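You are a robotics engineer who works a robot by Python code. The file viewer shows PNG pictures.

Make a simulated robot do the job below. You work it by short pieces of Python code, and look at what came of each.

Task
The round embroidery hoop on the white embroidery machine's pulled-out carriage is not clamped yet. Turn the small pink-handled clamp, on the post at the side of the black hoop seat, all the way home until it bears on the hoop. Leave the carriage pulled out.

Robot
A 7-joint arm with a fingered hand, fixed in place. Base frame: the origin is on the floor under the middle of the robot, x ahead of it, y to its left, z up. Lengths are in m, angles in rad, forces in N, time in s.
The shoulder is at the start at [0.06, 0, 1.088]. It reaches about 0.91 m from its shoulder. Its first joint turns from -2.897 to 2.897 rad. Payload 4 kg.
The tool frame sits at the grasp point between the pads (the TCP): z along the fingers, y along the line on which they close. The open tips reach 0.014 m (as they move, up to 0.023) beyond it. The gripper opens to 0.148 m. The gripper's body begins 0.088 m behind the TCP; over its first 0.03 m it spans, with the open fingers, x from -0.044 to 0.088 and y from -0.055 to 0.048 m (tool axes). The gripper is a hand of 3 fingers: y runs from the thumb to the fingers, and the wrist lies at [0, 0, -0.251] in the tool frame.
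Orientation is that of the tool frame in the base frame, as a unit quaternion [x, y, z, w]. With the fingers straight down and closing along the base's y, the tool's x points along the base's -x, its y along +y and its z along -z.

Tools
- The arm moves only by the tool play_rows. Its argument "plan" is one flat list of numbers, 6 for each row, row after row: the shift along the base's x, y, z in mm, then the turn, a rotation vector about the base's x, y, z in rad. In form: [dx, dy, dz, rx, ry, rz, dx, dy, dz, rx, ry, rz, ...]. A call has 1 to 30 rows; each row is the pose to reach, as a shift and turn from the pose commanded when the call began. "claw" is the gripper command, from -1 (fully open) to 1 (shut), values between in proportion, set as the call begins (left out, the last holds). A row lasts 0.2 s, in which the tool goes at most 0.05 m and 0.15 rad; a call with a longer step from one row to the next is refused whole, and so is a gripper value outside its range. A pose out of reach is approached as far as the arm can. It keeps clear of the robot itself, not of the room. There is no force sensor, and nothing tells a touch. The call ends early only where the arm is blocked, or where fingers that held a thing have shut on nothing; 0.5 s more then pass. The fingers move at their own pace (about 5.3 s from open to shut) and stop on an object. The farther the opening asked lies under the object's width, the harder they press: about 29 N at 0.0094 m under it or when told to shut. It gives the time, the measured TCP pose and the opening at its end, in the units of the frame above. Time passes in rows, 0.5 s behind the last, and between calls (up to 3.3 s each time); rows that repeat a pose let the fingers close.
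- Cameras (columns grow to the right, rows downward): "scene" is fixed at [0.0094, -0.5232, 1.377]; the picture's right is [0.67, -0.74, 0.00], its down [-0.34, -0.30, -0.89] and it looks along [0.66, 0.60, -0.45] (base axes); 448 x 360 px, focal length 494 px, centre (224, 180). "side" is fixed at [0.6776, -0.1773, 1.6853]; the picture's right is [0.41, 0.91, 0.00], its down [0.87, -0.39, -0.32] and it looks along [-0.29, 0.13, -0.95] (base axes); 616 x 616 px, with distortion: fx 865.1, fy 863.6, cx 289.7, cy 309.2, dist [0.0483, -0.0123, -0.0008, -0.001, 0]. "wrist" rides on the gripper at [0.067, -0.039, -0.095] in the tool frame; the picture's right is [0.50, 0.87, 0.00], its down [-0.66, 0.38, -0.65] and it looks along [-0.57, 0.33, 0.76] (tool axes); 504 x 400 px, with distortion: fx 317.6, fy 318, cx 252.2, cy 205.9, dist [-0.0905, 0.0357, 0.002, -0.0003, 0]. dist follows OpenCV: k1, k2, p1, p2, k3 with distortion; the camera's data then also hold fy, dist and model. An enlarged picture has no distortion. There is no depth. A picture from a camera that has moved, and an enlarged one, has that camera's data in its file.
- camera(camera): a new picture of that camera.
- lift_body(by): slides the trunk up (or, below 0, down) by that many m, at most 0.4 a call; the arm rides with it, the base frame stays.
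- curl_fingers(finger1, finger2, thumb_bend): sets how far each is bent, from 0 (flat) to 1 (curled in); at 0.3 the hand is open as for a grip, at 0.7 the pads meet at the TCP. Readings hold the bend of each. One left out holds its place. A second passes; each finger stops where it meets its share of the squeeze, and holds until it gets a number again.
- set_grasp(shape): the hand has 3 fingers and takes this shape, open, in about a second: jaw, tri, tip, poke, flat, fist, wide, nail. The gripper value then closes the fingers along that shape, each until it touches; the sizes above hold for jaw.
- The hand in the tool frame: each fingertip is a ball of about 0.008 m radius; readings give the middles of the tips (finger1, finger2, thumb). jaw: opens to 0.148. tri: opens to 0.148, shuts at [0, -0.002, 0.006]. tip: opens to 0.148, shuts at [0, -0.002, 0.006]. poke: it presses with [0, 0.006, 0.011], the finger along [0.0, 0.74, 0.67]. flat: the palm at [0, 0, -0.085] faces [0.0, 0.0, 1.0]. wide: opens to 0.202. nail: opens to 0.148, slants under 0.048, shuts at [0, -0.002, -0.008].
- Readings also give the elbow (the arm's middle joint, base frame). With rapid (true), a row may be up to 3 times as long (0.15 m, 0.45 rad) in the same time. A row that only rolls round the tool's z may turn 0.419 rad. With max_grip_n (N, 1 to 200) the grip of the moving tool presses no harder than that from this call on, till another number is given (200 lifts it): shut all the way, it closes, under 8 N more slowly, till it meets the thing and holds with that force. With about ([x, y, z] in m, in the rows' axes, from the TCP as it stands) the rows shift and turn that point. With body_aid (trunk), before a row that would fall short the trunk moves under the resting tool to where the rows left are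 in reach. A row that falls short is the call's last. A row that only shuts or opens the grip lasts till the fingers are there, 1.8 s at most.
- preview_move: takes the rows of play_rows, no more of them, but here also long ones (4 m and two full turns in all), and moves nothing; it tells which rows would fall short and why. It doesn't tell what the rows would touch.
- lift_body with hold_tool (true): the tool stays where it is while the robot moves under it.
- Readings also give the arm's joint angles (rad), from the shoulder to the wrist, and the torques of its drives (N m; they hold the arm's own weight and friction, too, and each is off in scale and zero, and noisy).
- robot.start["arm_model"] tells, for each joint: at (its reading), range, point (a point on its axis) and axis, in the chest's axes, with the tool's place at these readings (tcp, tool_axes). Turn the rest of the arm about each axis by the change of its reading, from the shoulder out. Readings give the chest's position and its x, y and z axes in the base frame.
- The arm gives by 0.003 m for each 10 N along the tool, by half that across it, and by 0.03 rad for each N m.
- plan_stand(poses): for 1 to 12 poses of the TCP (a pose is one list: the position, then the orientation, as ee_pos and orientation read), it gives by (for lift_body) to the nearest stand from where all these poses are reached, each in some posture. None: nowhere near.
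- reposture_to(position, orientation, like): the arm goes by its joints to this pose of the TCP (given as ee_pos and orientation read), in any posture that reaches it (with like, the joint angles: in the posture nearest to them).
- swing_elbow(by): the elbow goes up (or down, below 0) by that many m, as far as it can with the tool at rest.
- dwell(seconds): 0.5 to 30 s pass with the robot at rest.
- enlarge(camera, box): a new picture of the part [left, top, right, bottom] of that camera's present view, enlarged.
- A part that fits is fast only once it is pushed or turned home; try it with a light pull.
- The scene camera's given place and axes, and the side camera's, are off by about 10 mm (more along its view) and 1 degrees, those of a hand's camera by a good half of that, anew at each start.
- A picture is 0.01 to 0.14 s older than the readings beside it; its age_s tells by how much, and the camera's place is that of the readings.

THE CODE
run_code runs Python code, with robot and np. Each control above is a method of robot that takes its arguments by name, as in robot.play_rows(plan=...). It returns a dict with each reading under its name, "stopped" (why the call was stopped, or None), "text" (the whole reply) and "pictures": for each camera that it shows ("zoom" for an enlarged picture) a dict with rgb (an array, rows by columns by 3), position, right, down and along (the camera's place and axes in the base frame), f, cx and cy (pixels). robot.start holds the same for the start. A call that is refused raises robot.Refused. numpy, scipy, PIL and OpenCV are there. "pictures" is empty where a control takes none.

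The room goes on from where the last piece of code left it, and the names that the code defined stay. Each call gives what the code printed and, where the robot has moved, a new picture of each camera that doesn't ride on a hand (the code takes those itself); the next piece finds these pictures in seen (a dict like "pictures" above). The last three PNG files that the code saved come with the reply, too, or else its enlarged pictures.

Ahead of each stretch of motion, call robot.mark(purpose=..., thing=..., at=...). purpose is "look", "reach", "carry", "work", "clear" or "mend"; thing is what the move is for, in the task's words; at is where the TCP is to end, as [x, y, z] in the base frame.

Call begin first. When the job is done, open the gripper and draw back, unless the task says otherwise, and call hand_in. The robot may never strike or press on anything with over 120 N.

Request:
begin()

```text
The code runs in /workdir/runs/start0.
clock: 0.0
ee_pos: [0.3671, 0.0793, 1.1185]
orientation: [0.0, 1.0, 0.0, 0.0]
width: 0.1478
shape: jaw
bend: [0.3, 0.3, 0.3]
fingertips: [[0.0712, 0.0404, 0.006], [-0.0711, 0.0411, 0.0057], [-0.0003, -0.0818, 0.0059]]
joint angles: [-0.264, -0.117, -0.012, 1.977, -0.002, 1.281, -1.318]
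joint torques: [0.37, -5.68, 0.24, -6.56, 0.01, 0.08, -0.09]
elbow: [0.0559, 0.0018, 1.4257]
trunk travel left (down, up): [-0.523, 0.067]
chest position: [0.0006, -0.0002, 1.0876]
chest axes: [[1.0, 0.0, 0.0], [0.0, 1.0, -0.0001], [0.0, 0.0001, 1.0]]
at 0 s; pictures: scene, side
```

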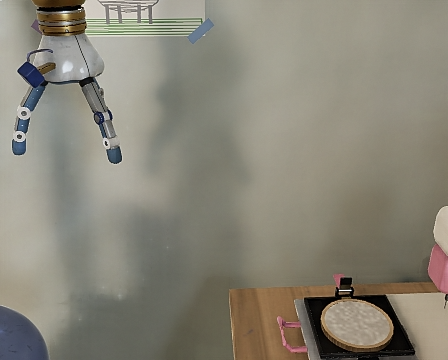

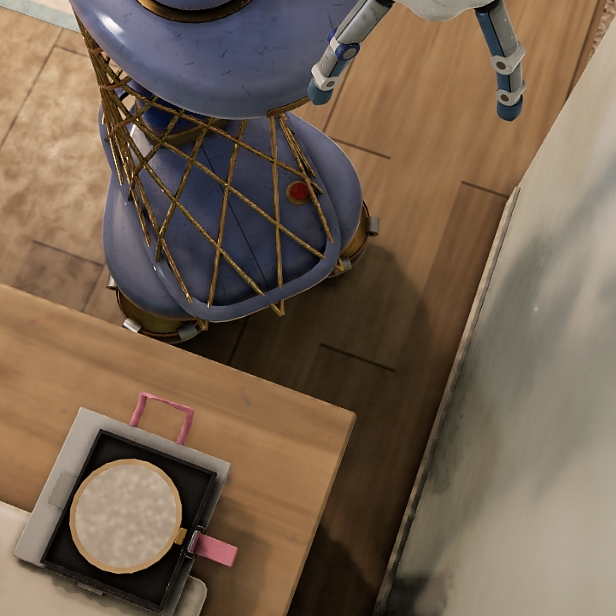

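```python
from PIL import Image
print(robot.start.keys())
print(robot.start['arm_model'])
r=robot.enlarge(camera='side',box=[150,495,260,605]); z1=r['pictures']['zoom']
r=robot.enlarge(camera='scene',box=[310,255,385,315]); z2=r['pictures']['zoom']
r=robot.enlarge(camera='scene',box=[248,200,448,360]); z3=r['pictures']['zoom']
for i,z in enumerate([z1,z2,z3]):
    print({k:v for k,v in z.items() if k!='rgb'}, z['rgb'].shape)
    Image.fromarray(z['rgb']).save(f'z{i}.png')
```

```text
dict_keys(['stopped', 'text', 'clock', 'ee_pos', 'orientation', 'width', 'shape', 'bend', 'fingertips', 'joint angles', 'joint torques', 'elbow', 'trunk travel left (down, up)', 'chest position', 'chest axes', 'pictures', 'arm_model'])
{'at': [-0.26389, -0.11641, -0.01152, 1.97763, -0.0014, 1.2802, -1.3179], 'range': [[-2.86234, 2.86234], [-1.46608, 2.05949], [-2.56563, 2.56563], [0.03491, 2.56563], [-2.86234, 2.86234], [-2.00713, 2.00713], [-3.00197, 3.00197]], 'point': [[0.06, -0.0001, -0.1617], [0.06, -0.0001, 0.0002], [0.0487, -0.0032, 0.1005], [0.0574, -0.0013, 0.3388], [0.1635, 0.0261, 0.3441], [0.3675, 0.0788, 0.2811], [0.3675, 0.0788, 0.2111]], 'axis': [[0.0, 0.0001, -1.0], [-0.2608, 0.9654, 0.0001], [-0.1121, -0.0304, 0.9932], [-0.2498, 0.9683, 0.0014], [0.9276, 0.2397, -0.2864], [-0.2502, 0.9682, 0.0], [0.0001, 0.0, -1.0]], 'slides': [False, False, False, False, False, False, False], 'tcp': [0.3675, 0.0788, 0.0304], 'tool_axes': [[-1.0, 0.0, -0.0001], [0.0, 1.0, 0.0], [0.0001, 0.0, -1.0]]}
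{'position': array([ 0.6776, -0.1773,  1.6853]), 'right': array([0.4066, 0.9136, 0.    ]), 'down': array([ 0.867 , -0.3859, -0.3153]), 'along': array([-0.288 ,  0.1282, -0.949 ]), 'f': 4855.5, 'cx': 781.1, 'cy': -1040.4, 'age_s': 0.02} (616, 616, 3)
{'position': array([ 0.0094, -0.5232,  1.377 ]), 'right': array([ 0.6703, -0.7421,  0.    ]), 'down': array([-0.3362, -0.3036, -0.8915]), 'along': array([ 0.6616,  0.5975, -0.453 ]), 'f': 2954.1, 'cx': -513.7, 'cy': -447.2, 'age_s': 0.023} (360, 448, 3)
{'position': array([ 0.0094, -0.5232,  1.377 ]), 'right': array([ 0.6703, -0.7421,  0.    ]), 'down': array([-0.3362, -0.3036, -0.8915]), 'along': array([ 0.6616,  0.5975, -0.453 ]), 'f': 1107.8, 'cx': -53.8, 'cy': -43.2, 'age_s': 0.023} (360, 448, 3)
at 0 s; pictures: z0.png, z1.png, z2.png
```

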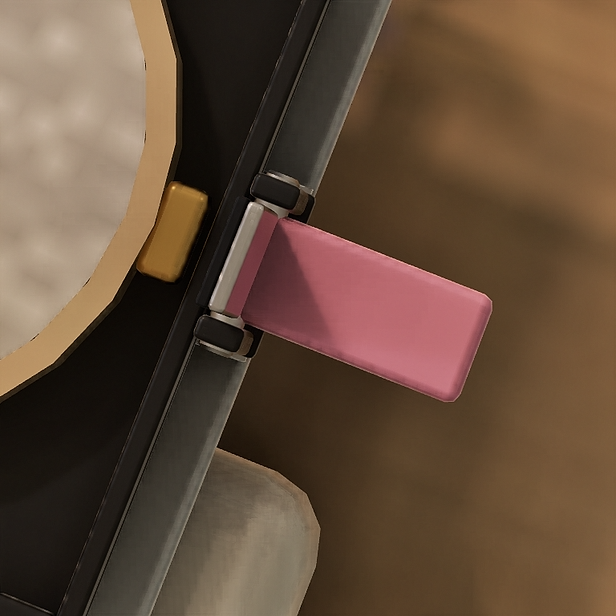

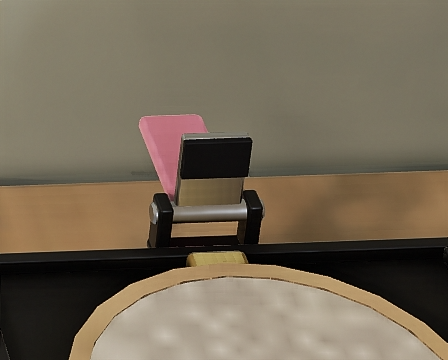

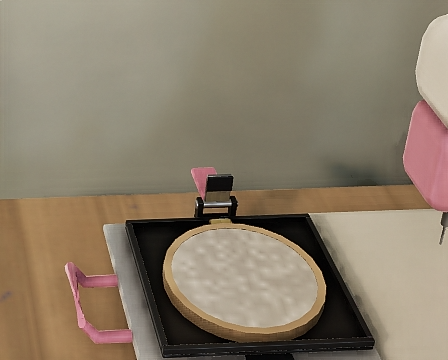

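```python
import cv2
def ray(p,u,v):
    if 'dist' in p and p['dist'] is not None:
        K=np.array([[p['f'],0,p['cx']],[0,p.get('fy',p['f']),p['cy']],[0,0,1]])
        x,y=cv2.undistortPoints(np.array([[[u,v]]],float),K,np.array(p['dist'],float))[0,0]
    else:
        x=(u-p['cx'])/p['f'];y=(v-p['cy'])/p['f']
    d=p['along']+x*p['right']+y*p['down']
    return np.array(p['position']),d/np.linalg.norm(d)
def tri(*rs):
    A=np.zeros((3,3));b=np.zeros(3)
    for o,d in rs:
        M=np.eye(3)-np.outer(d,d);A+=M;b+=M@o
    X=np.linalg.solve(A,b)
    return X,[round(float(np.linalg.norm(np.cross(X-o,d))),4) for o,d in rs]
def proj(p,X):
    d=np.array(X)-p['position']
    x=d@p['right']/(d@p['along']);y=d@p['down']/(d@p['along'])
    if 'dist' in p and p['dist'] is not None:
        k1,k2,p1,p2,k3=p['dist'];r2=x*x+y*y;s=1+k1*r2+k2*r2*r2+k3*r2**3
        x,y=x*s+2*p1*x*y+p2*(r2+2*x*x),y*s+p1*(r2+2*y*y)+2*p2*x*y
    return np.array([p['cx']+p['f']*x,p['cy']+p.get('fy',p['f'])*y])
def up(z,name,k=2):
    im=Image.fromarray(z['rgb']);im.resize((im.width*k,im.height*k),Image.LANCZOS).save(name)
z4=robot.enlarge(camera='scene',box=[322,268,367,304])['pictures']['zoom']
up(z4,'a.png')
z5=robot.enlarge(camera='side',box=[0,376,240,616])['pictures']['zoom']
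up(z5,'b.png',2)
w=robot.camera(camera='wrist')['pictures']['wrist']
up(w,'c.png')
print({k:v for k,v in w.items() if k!='rgb'})
print({k:v for k,v in z4.items() if k!='rgb'})
```

```text
{'position': array([0.2997, 0.0391, 1.2139]), 'right': array([-0.5008,  0.8655, -0.0014]), 'down': array([0.6546, 0.3799, 0.6535]), 'along': array([ 0.5662,  0.3264, -0.7568]), 'f': 317.6, 'cx': 252.2, 'cy': 205.9, 'fy': 318.0, 'dist': array([-0.0905,  0.0357,  0.002 , -0.0003,  0.    ]), 'model': 'radial', 'age_s': 0.015}
{'position': array([ 0.0094, -0.5232,  1.377 ]), 'right': array([ 0.6703, -0.7421,  0.    ]), 'down': array([-0.3362, -0.3036, -0.8915]), 'along': array([ 0.6616,  0.5975, -0.453 ]), 'f': 4923.5, 'cx': -975.6, 'cy': -875.3, 'age_s': 0.023}
at 0 s; pictures: a.png, b.png, c.png
```

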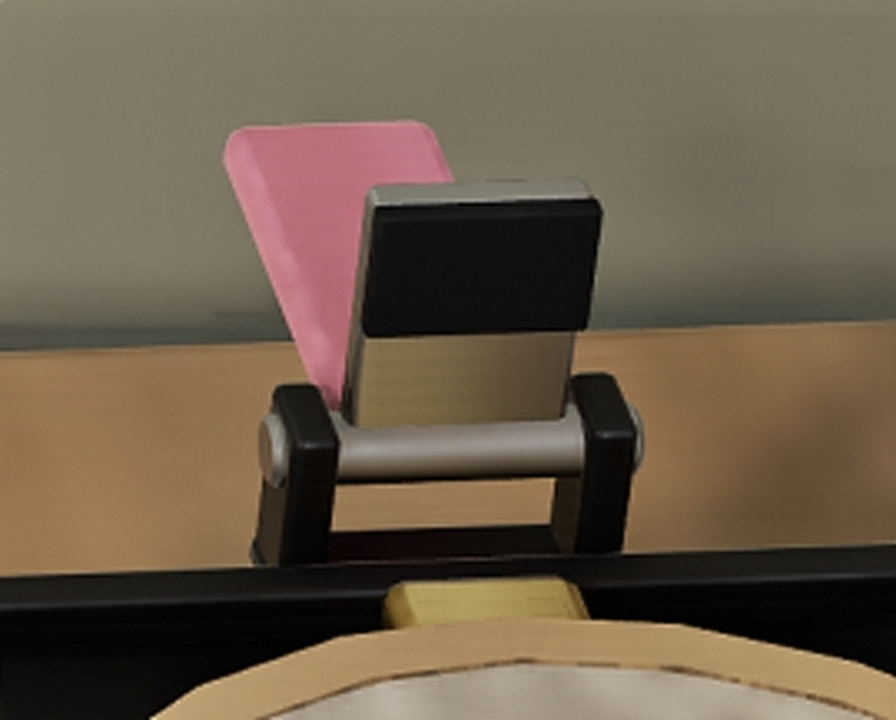

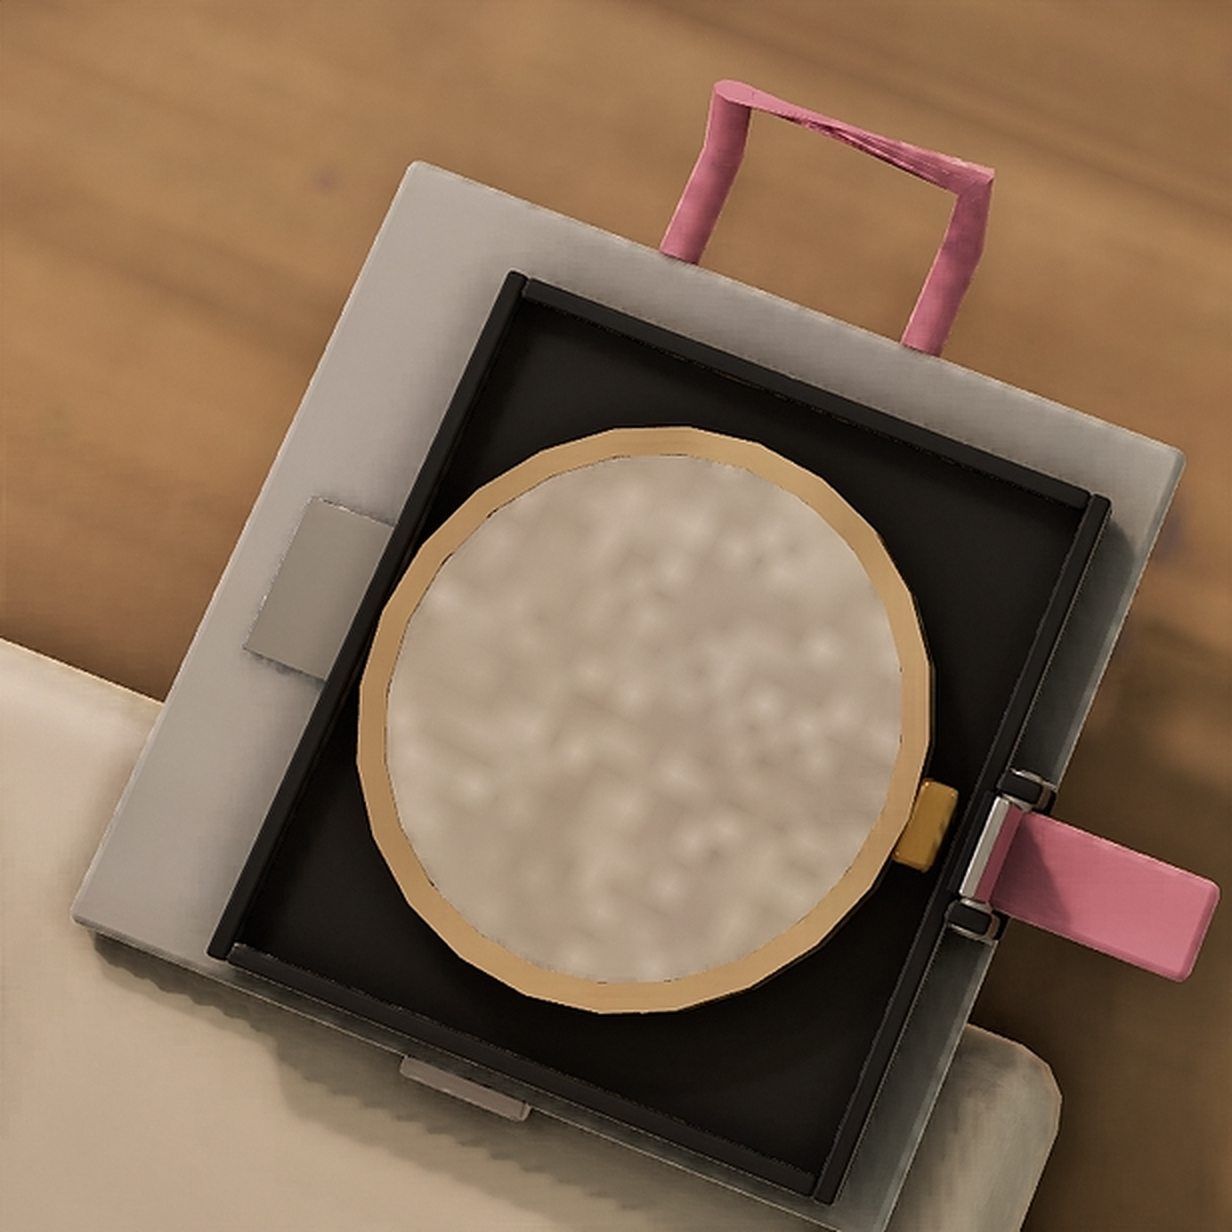

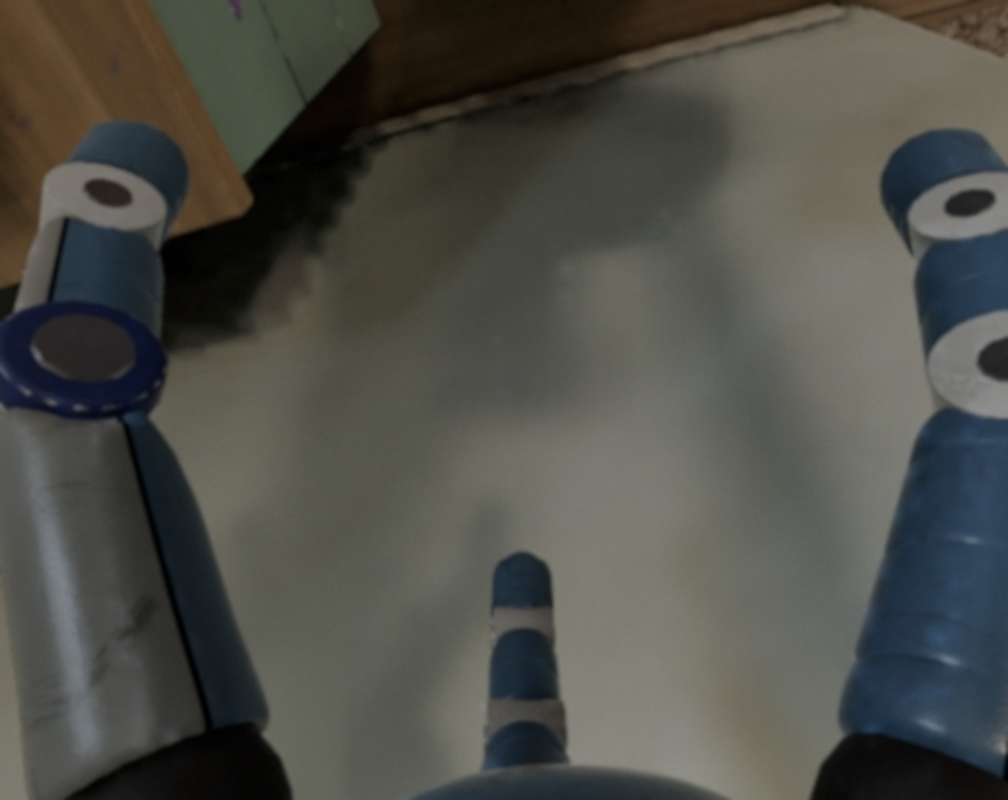

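```python
np.set_printoptions(precision=4,suppress=True)
pts={'tipA':((487,297),(232,130)),'tipB':((450,399),(425,123)),'pinA':((285,178),(268,450)),'pinB':((222,354),(640,437)),'toeA':((256,204),(372,190)),'toeB':((217,309),(585,183)),'tabA':((187,184),(397,590)),'tabB':((158,277),(572,588))}
P={}
for k,(a,b) in pts.items():
    X,e=tri(ray(z1,*a),ray(z4,b[0]/2,b[1]/2));P[k]=X;print(k,X,e)
for k,a,b in [('seat -x+y',(1105,497),(126,221)),('seat +x+y',(826,1200),(308,214)),('seat+x-y',(215,955),(374,343)),('seat-x-y',(515,272),(163,349)),('car -x+y',(1184,452),(104,225)),('hand+y',(985,175),(70,264)),('hand-y',(725,88),(82,325))]:
    X,e=tri(ray(z5,a[0]/2,a[1]/2),ray(z3,*b));P[k]=X;print(k,X,e)
S=robot.start['pictures']
print(tri(ray(S['side'],355,413),ray(S['scene'],229,289)))
from scipy.spatial.transform import Rotation as Rot
R0=Rot.from_quat(robot.start['orientation']);p0=np.array(robot.start['ee_pos'])
for t in robot.start['fingertips']:
    X=p0+R0.apply(t);print(X,proj(S['side'],X),proj(S['scene'],X))
za=robot.enlarge(camera='scene',box=[0,20,180,170])['pictures']['zoom'];up(za,'a.png')
zb=robot.enlarge(camera='side',box=[290,0,540,250])['pictures']['zoom'];up(zb,'b.png')
for t in robot.start['fingertips']:
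    X=p0+R0.apply(t);print(X,2*proj(zb,X),2*proj(za,X))
```

```text
tipA [ 0.6216 -0.209   0.8634] [0.0058, 0.0058]
tipB [ 0.6337 -0.2205  0.863 ] [0.0056, 0.0056]
pinA [ 0.5902 -0.2318  0.8612] [0.0054, 0.0054]
pinB [ 0.612  -0.2524  0.8605] [0.006, 0.006]
toeA [ 0.5947 -0.2358  0.8866] [0.0051, 0.0051]
toeB [ 0.6072 -0.2477  0.8863] [0.0052, 0.0052]
tabA [ 0.5843 -0.2471  0.8593] [0.0054, 0.0054]
tabB [ 0.5958 -0.2568  0.8576] [0.005, 0.005]
seat -x+y [ 0.5491 -0.2005  0.8544] [0.0055, 0.0055]
seat +x+y [ 0.6423 -0.2928  0.854 ] [0.0056, 0.0056]
seat+x-y [ 0.5584 -0.3778  0.8522] [0.0052, 0.0052]
seat-x-y [ 0.4649 -0.2849  0.855 ] [0.0046, 0.0046]
car -x+y [ 0.5459 -0.1843  0.8437] [0.0058, 0.0058]
hand+y [ 0.4849 -0.1983  0.857 ] [0.0057, 0.0057]
hand-y [ 0.4481 -0.2363  0.8547] [0.0046, 0.0046]
(array([ 0.5423, -0.0462,  0.7924]), [0.0061, 0.0061])
[0.2959 0.1197 1.1125] [436.0392 -24.5206] [ 20.7414 140.2803]
[0.4382 0.1204 1.1128] [523.1374 119.6422] [104.637  114.7142]
[ 0.3674 -0.0025  1.1126] [334.1077 103.1459] [115.5504 148.355 ]
[0.2959 0.1197 1.1125] [ 716.5109 -116.4908] [ 99.4765 577.3292]
[0.4382 0.1204 1.1128] [1146.8192  588.9275] [502.2093 454.6019]
[ 0.3674 -0.0025  1.1126] [217.2061 505.0803] [554.5981 616.0914]
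at 0 s; pictures: a.png, b.png
```

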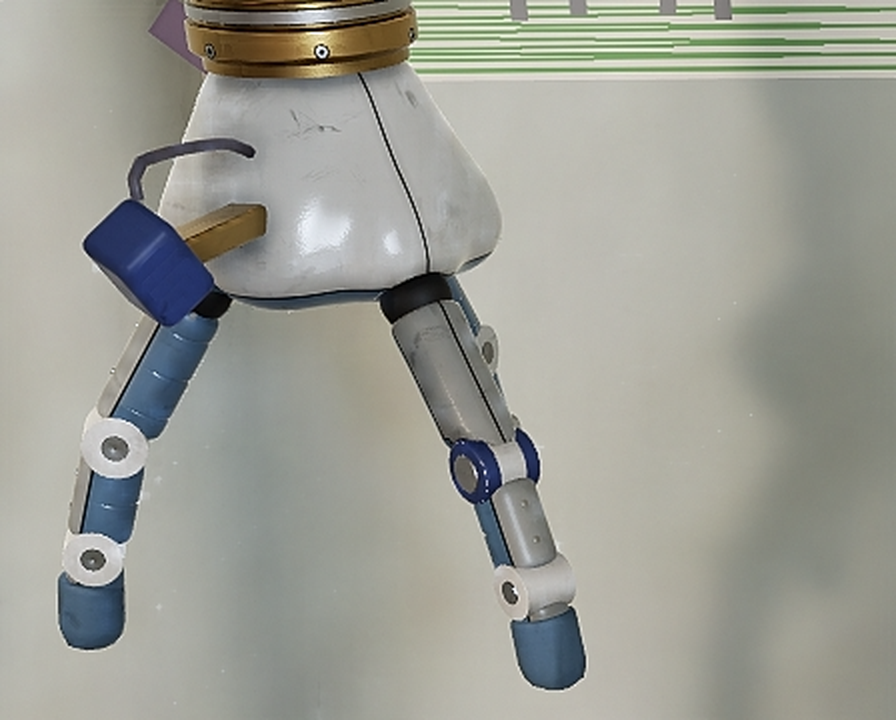

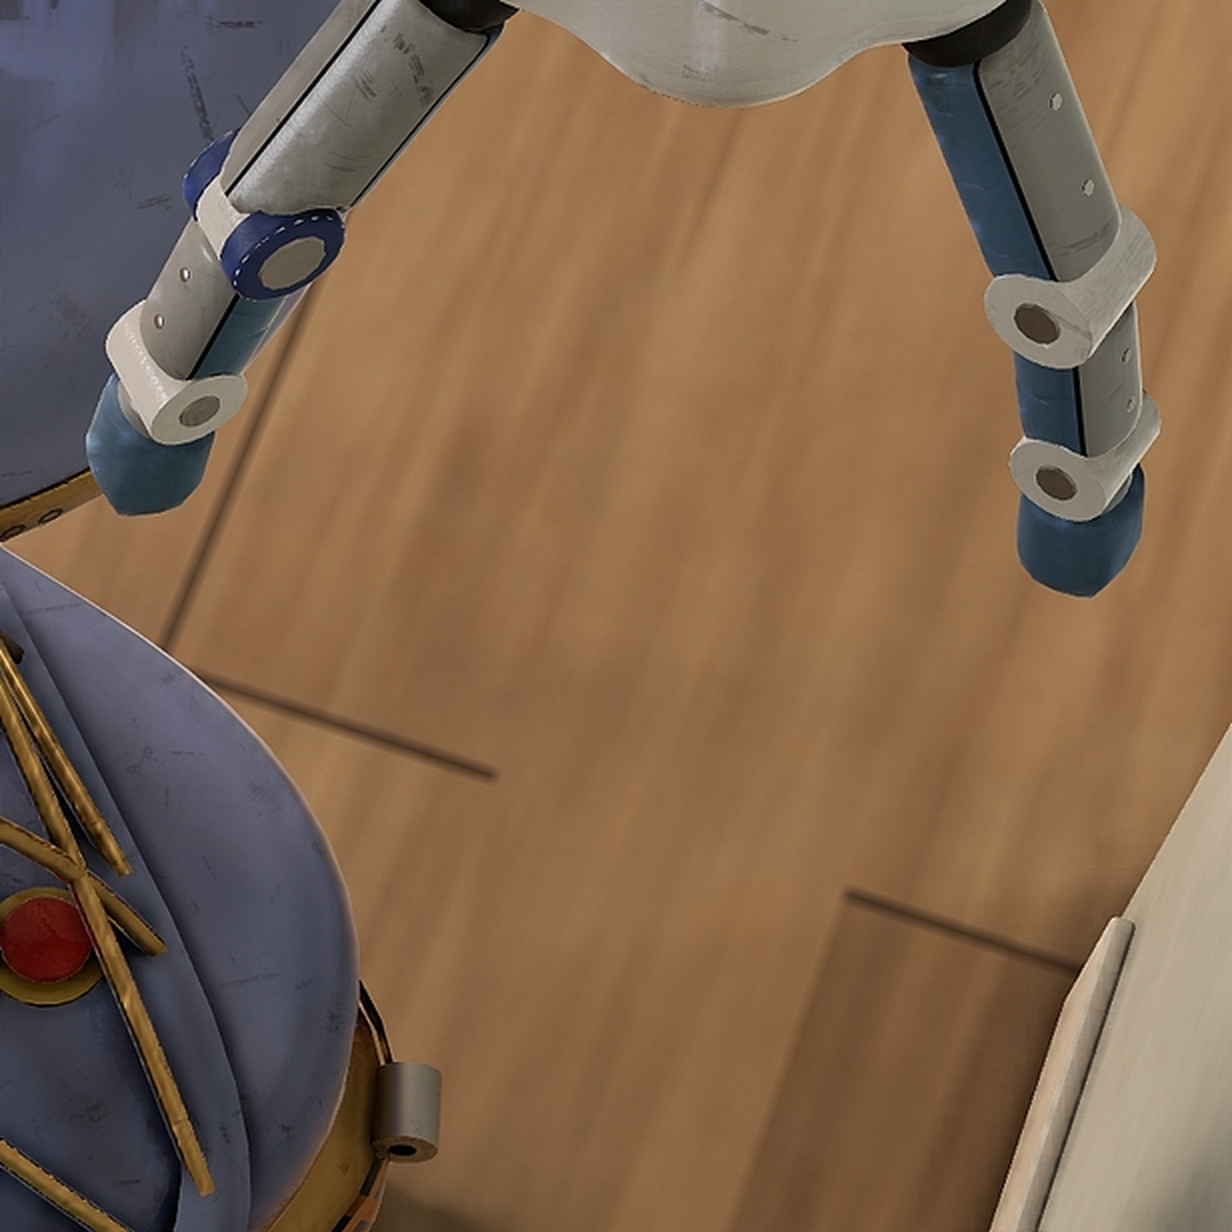

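```python
n=np.array([0.705,0.709,0]);n/=np.linalg.norm(n);k=np.array([0,0,1.]);a=np.cross(n,k)
print(a)
for uv in [(515,188),(378,610)]:
    o,d=ray(S['side'],*uv);X=o+d*(0.05-o[2])/d[2];print('wall',X,(X-P['pinA'])@n)
robot.mark(purpose='reach',thing='pink-handled clamp',at=[0.575,-0.16,0.885])
r=robot.set_grasp(shape='poke');print(r['text'])
rp=r
zc=robot.enlarge(camera='scene',box=[0,20,180,170])['pictures']['zoom'];up(zc,'a.png')
zd=robot.enlarge(camera='side',box=[310,0,560,250])['pictures']['zoom'];up(zd,'b.png')
w=robot.camera(camera='wrist')['pictures']['wrist'];up(w,'c.png')
R0=Rot.from_quat(r['orientation']);p0=np.array(r['ee_pos'])
for t in r['fingertips']:
    X=p0+R0.apply(t);print(X,2*proj(zd,X),2*proj(zc,X),2*proj(w,X))
```

```text
[ 0.7091 -0.7051  0.    ]
wall [0.1289 0.5803 0.05  ] 0.2505831382660207
wall [ 0.7607 -0.0423  0.05  ] 0.25457490474814176
clock: 1.6
ee_pos: [0.3671, 0.0793, 1.1185]
orientation: [0.0, 1.0, 0.0, 0.0]
width: 0.0
shape: poke
bend: [0.78, 0.78, 0.95]
fingertips: [[0.0154, 0.0094, -0.0302], [-0.0149, 0.0082, -0.0303], [-0.0005, 0.0035, 0.0051]]
joint angles: [-0.264, -0.117, -0.012, 1.977, -0.002, 1.281, -1.318]
joint torques: [0.21, -5.74, 0.29, -6.6, 0.02, 0.04, -0.09]
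elbow: [0.0559, 0.0018, 1.4257]
trunk travel left (down, up): [-0.523, 0.067]
chest position: [0.0006, -0.0002, 1.0876]
chest axes: [[1.0, 0.0, 0.0], [0.0, 1.0, -0.0001], [0.0, 0.0001, 1.0]]
[0.3517 0.0887 1.1487] [641.9454  71.6971] [308.4553 435.8208] [617.5722 480.3252]
[0.382  0.0875 1.1488] [729.0483 232.9441] [399.5491 411.8658] [508.7549 580.1755]
[0.3676 0.0828 1.1134] [617.4297 308.1209] [382.6626 538.6784] [523.9685 388.8728]
at 2 s; pictures: scene, side, a.png, b.png, c.png
```

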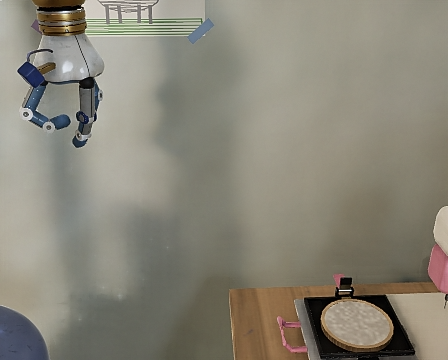

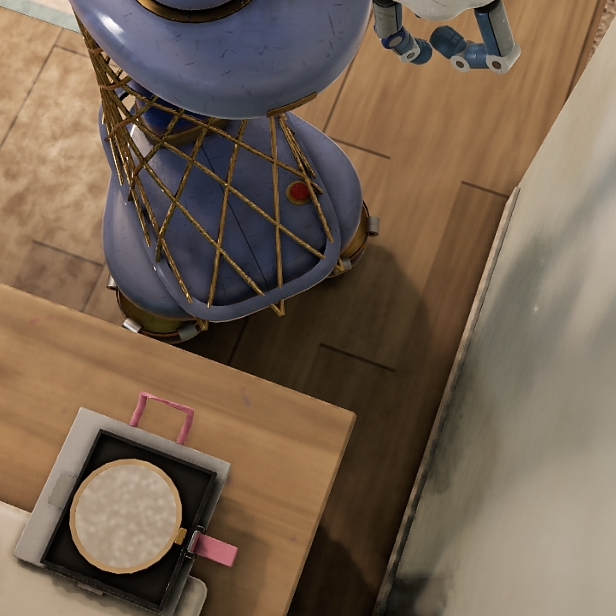

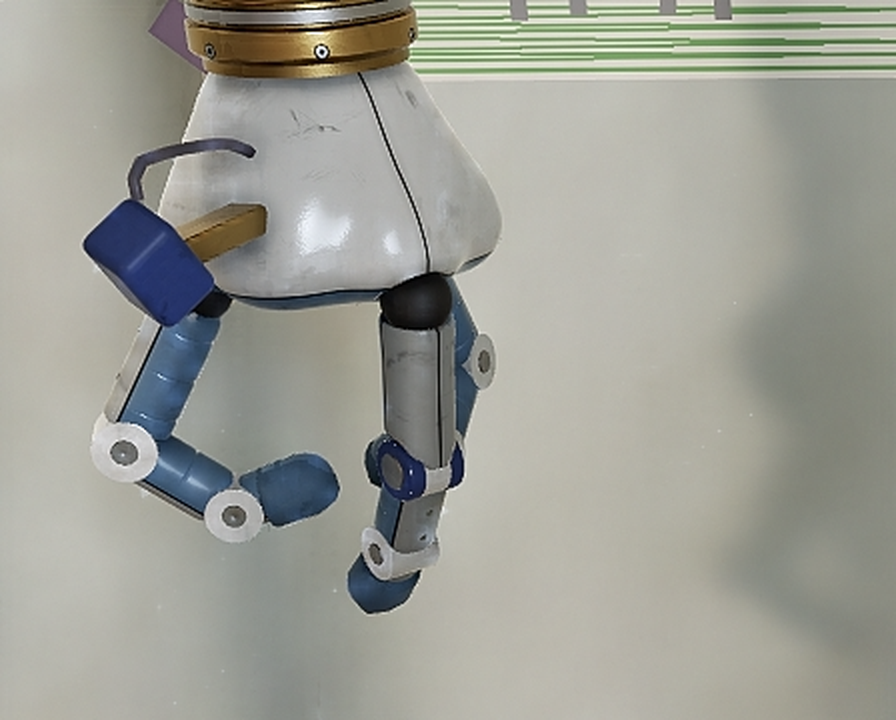

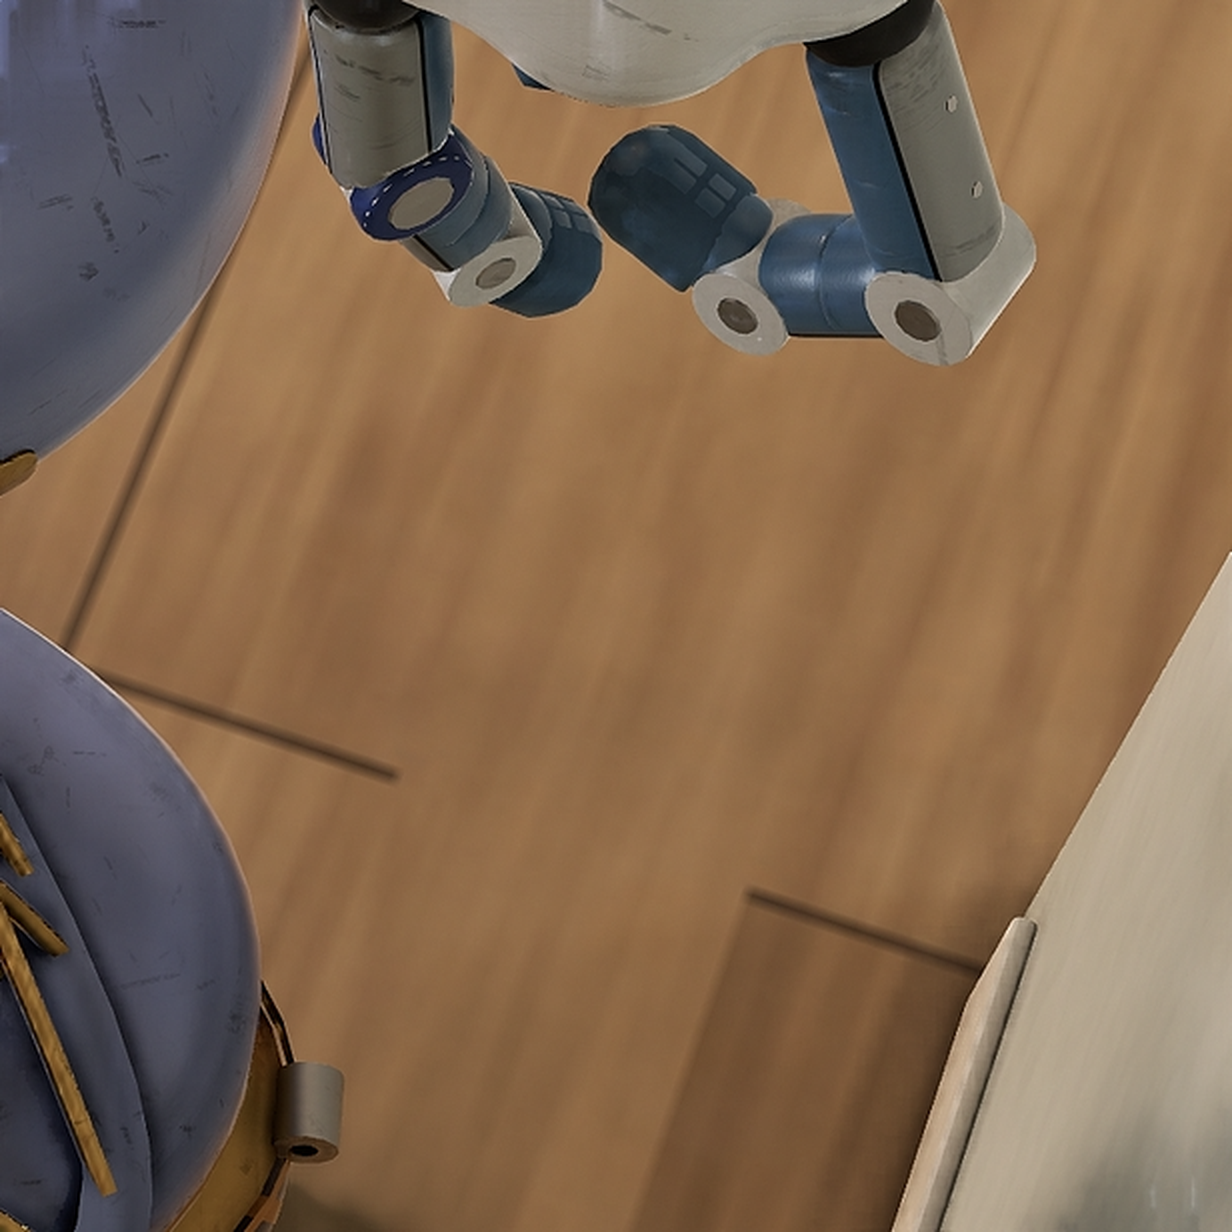

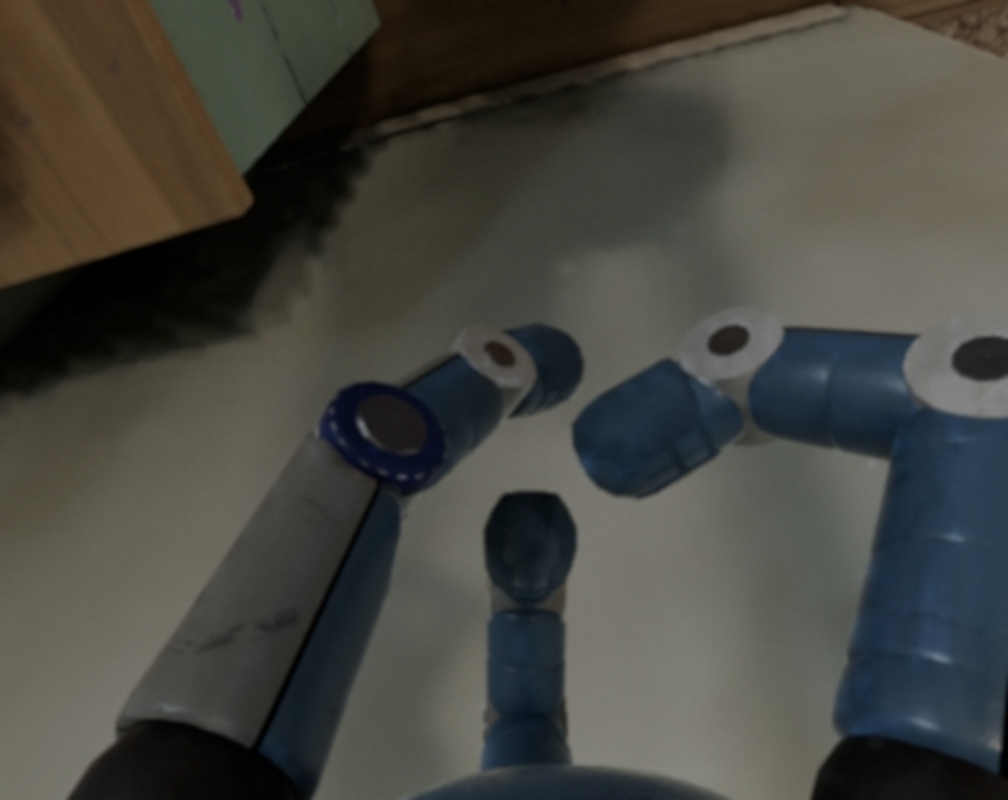

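```python
from scipy.optimize import least_squares
def corr(p,x):
    q=dict(p);R=Rot.from_rotvec(x[3:6]);q['position']=np.array(p['position'])+x[:3]
    for kk in('right','down','along'):q[kk]=R.apply(p[kk])
    return q
def tipsW(r):
    return np.array(r['ee_pos'])+Rot.from_quat(r['orientation']).apply(r['fingertips'])
T0=tipsW(robot.start);T1=tipsW(rp)
known=[('scene',za,T0[0],(91/2,617/2)),('scene',za,T0[2],(551/2,654/2)),('side',zb,T0[1],(1078/2,542/2)),('side',zb,T0[2],(147/2,462/2)),
('scene',zc,T1[0],(306/2,482/2)),('scene',zc,T1[2],(380/2,580/2)),('side',zd,T1[1],(648/2,185/2)),('side',zd,T1[2],(547/2,262/2))]
pairs=[(z1,A,z4,(B[0]/2,B[1]/2)) for A,B in pts.values()]+[(z5,(A[0]/2,A[1]/2),z3,B) for A,B in [((1105,497),(126,221)),((826,1200),(308,214)),((215,955),(374,343)),((515,272),(163,349))]]
def res(x):
    c={'side':x[:6],'scene':x[6:]}
    out=list(x[:3]/0.008)+list(x[3:6]/0.012)+list(x[6:9]/0.008)+list(x[9:]/0.012)
    for cam,p,X,uv in known:
        o,d=ray(corr(p,c[cam]),*uv);out+=list(np.cross(X-o,d)/0.001)
    for p,A,q,B in pairs:
        o,d=ray(corr(p,c['side']),*A);o2,d2=ray(corr(q,c['scene']),*B);m=np.cross(d,d2);out.append((o-o2)@m/np.linalg.norm(m)/0.001)
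    return np.array(out)
sol=least_squares(res,np.zeros(12));xc=sol.x;print(xc,sol.cost)
def T(p,A,q,B):return tri(ray(corr(p,xc[:6]),*A),ray(corr(q,xc[6:]),*B))
Q={}
for nm,pp in zip(list(pts)+['s1','s2','s3','s4'],pairs):
    Q[nm],e=T(*pp);print(nm,Q[nm],e)
print('table',T(S['side'],(355,413),S['scene'],(229,289)))
pin=(Q['pinA']+Q['pinB'])/2;print(pin)
for uv in [(519,190),(384,610)]:
    o,d=ray(corr(S['side'],xc[:6]),*uv);X=o+d*(0.08-o[2])/d[2];print('wall',X,(X-pin)@n)
print(2*proj(w,T(S['side'],(355,413),S['scene'],(229,289))[0]))
def ori(tilt,roll):
    t=np.radians(tilt);ro=np.radians(roll);u=k*np.cos(ro)+n*np.sin(ro)
    z=a*np.sin(t)-u*np.cos(t);y=a*np.cos(t)+u*np.sin(t)
    return Rot.from_matrix(np.c_[np.cross(y,z),y,z])
tb=np.array([-0.0003,0.0035,0.0051])
R1=ori(42,38)
pre=pin-0.05*a+0.036*n+0.0*k-R1.apply(tb)
rv=(R1*R0.inv()).as_rotvec();print(pre,rv,np.linalg.norm(rv))
N=22;rows=[]
for i in range(1,N+1):
    t=i/N
    s=np.interp(t,np.linspace(0,1,101),np.cumsum(np.r_[0,np.minimum(1,np.minimum(np.linspace(.005,.995,100),1-np.linspace(.005,.995,100))/0.15)]));s/=85.0
    c1=p0+(pre-p0)*np.array([0.45,0.7,0.15]);c2=pre-0.04*a+0.07*k
    p=(1-s)**3*p0+3*s*(1-s)**2*c1+3*s*s*(1-s)*c2+s**3*pre
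    rows.append(np.r_[(p-p0)*1000,rv*s])
    Ri=Rot.from_rotvec(rv*s)*R0;wr=p+Ri.apply([0,0,-0.251])
    print(round(s,3),p,wr,round((wr-pin)@n,3))
rows=np.array(rows);print(np.linalg.norm(np.diff(rows[:,:3],axis=0),axis=1).max(),np.linalg.norm(np.diff(rows[:,3:],axis=0),axis=1).max())
print(robot.preview_move(plan=rows.ravel().tolist())['text'])
```

```text
[ 0.0053  0.0053  0.0051 -0.0044 -0.0087 -0.0096  0.0089  0.0048 -0.0021
  0.0146 -0.004   0.0025] 7.4110591736542295
tipA [ 0.6314 -0.2017  0.8707] [0.0002, 0.0002]
tipB [ 0.6434 -0.2133  0.8704] [0.0001, 0.0001]
pinA [ 0.6    -0.2243  0.8682] [0.0, 0.0]
pinB [ 0.6216 -0.2449  0.8676] [0.0005, 0.0005]
toeA [ 0.6043 -0.2285  0.8935] [0.0, 0.0]
toeB [ 0.6166 -0.2404  0.8931] [0.0, 0.0]
tabA [ 0.594  -0.2396  0.8662] [0.0001, 0.0001]
tabB [ 0.6054 -0.2493  0.8646] [0.0004, 0.0004]
s1 [ 0.5593 -0.1929  0.8612] [0.0002, 0.0002]
s2 [ 0.6515 -0.2853  0.8613] [0.0001, 0.0001]
s3 [ 0.5674 -0.3698  0.8587] [0.0, 0.0]
s4 [ 0.4749 -0.2769  0.861 ] [0.0, 0.0]
table (array([ 0.5538, -0.0387,  0.8001]), [0.0003, 0.0003])
[ 0.6108 -0.2346  0.8679]
wall [0.1735 0.5736 0.08  ] 0.26477059666189007
wall [ 0.7843 -0.0375  0.08  ] 0.262140855522788
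[226.0663 220.0587]
[ 0.5973 -0.1688  0.8689] [-0.3728 -1.0637 -1.9073] 2.2154830653860245
0.008 [0.3696 0.0751 1.1176] [0.3675 0.0758 1.3685] 0.049
0.032 [0.3772 0.0628 1.1145] [0.3686 0.0661 1.3654] 0.042
0.073 [0.3897 0.0433 1.1087] [0.3707 0.0514 1.3588] 0.034
0.126 [0.4058 0.0196 1.0998] [0.374  0.0352 1.3483] 0.024
0.179 [ 0.4219 -0.0024  1.0893] [0.3781 0.022  1.3353] 0.018
0.233 [ 0.4377 -0.0226  1.0776] [0.383  0.0117 1.3202] 0.014
0.286 [ 0.4532 -0.041   1.0648] [0.3889 0.0041 1.3032] 0.013
0.34 [ 0.4682 -0.0578  1.051 ] [ 0.3957 -0.001   1.2845] 0.014
0.393 [ 0.4828 -0.0731  1.0365] [ 0.4036 -0.0039  1.2644] 0.018
0.447 [ 0.4969 -0.0869  1.0214] [ 0.4126 -0.0048  1.2432] 0.023
0.5 [ 0.5104 -0.0993  1.0059] [ 0.4227 -0.0041  1.2209] 0.031
0.553 [ 0.5232 -0.1105  0.9901] [ 0.4339 -0.0021  1.198 ] 0.04
0.607 [ 0.5354 -0.1206  0.9741] [0.4461 0.0011 1.1747] 0.051
0.66 [ 0.5467 -0.1296  0.9582] [0.4594 0.005  1.1512] 0.063
0.714 [ 0.5573 -0.1376  0.9425] [0.4735 0.0095 1.1279] 0.076
0.767 [ 0.5669 -0.1448  0.9272] [0.4885 0.0142 1.1049] 0.09
0.821 [ 0.5757 -0.1513  0.9124] [0.5041 0.0188 1.0825] 0.105
0.874 [ 0.5834 -0.1571  0.8983] [0.5202 0.0232 1.0611] 0.119
0.927 [ 0.59   -0.1623  0.8853] [0.5365 0.027  1.0411] 0.133
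0.968 [ 0.5943 -0.166   0.8759] [0.5491 0.0295 1.0267] 0.144
0.992 [ 0.5966 -0.1681  0.8706] [0.5566 0.0307 1.0185] 0.15
1.0 [ 0.5973 -0.1688  0.8689] [0.5591 0.031  1.0158] 0.152
29.933177480026515 0.11847503023454704
every row is in reach
fingertips at the last pose, as now bent (base frame): [[0.609, -0.139, 0.882], [0.591, -0.156, 0.9], [0.602, -0.174, 0.868]]
at 2 s; pictures: scene, side
```

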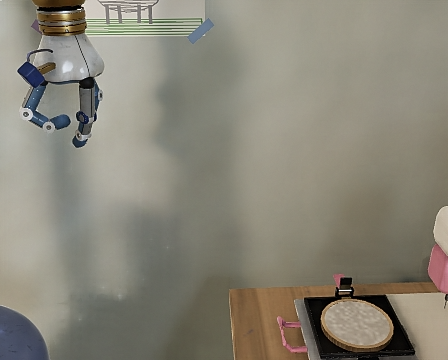

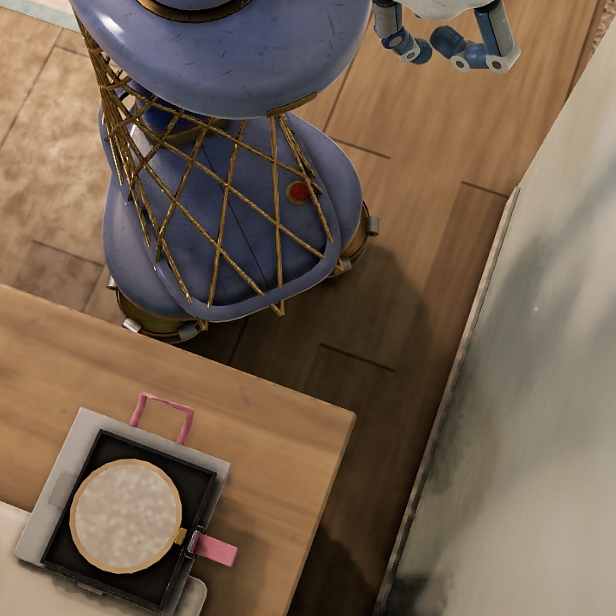

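```python
robot.mark(purpose='reach',thing='pink-handled clamp',at=pre.tolist())
r=robot.play_rows(plan=rows.ravel().tolist());print(r['text']);r2=r
cmdP=pre.copy();cmdR=R1
T2=tipsW(r);print(T2)
ze=robot.enlarge(camera='scene',box=[270,235,370,315])['pictures']['zoom'];up(ze,'a.png')
zf=robot.enlarge(camera='side',box=[165,425,325,585])['pictures']['zoom'];up(zf,'b.png')
w2=robot.camera(camera='wrist')['pictures']['wrist'];up(w2,'c.png')
for X in T2: print(2*proj(corr(ze,xc[6:]),X),2*proj(corr(zf,xc[:6]),X),2*proj(w2,X))
for kk in pts: print(kk,2*proj(w2,Q[kk]))
```

```text
clock: 6.5
ee_pos: [0.5975, -0.1681, 0.8683]
orientation: [0.77, 0.447, -0.152, 0.428]
width: 0.0
shape: poke
bend: [0.78, 0.78, 0.9]
fingertips: [[0.016, 0.0102, -0.0323], [-0.0167, 0.0106, -0.033], [0.0003, -0.0001, 0.0065]]
joint angles: [-0.421, 1.0, -0.508, 1.625, -0.852, 0.723, 1.353]
joint torques: [-0.05, -17.19, -4.02, -3.84, -0.46, 0.42, -0.05]
elbow: [0.3433, 0.1051, 1.2451]
joints allow a turn about the tool's z of: [2.967, -4.538]
trunk travel left (down, up): [-0.523, 0.067]
chest position: [0.0006, -0.0002, 1.0875]
chest axes: [[1.0, 0.0, 0.0], [0.0, 1.0, -0.0001], [0.0, 0.0001, 1.0]]
[[ 0.6099 -0.1358  0.8827]
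 [ 0.592  -0.1536  0.9035]
 [ 0.5986 -0.1731  0.8642]]
[211.9657 213.8657] [984.491  534.3467] [610.2239 496.0918]
[241.9663 200.2714] [781.9967 438.5069] [501.4549 607.7101]
[337.419  401.6117] [666.0217 593.0098] [498.0291 378.5065]
tipA [623.3959 383.1815]
tipB [654.8321 374.7414]
pinA [492.8957 389.0724]
pinB [556.205  375.1465]
toeA [519.4024 472.2236]
toeB [554.2876 458.8785]
tabA [469.5334 383.91  ]
tabB [503.2077 373.133 ]
at 6 s; pictures: scene, side, a.png, b.png, c.png
```

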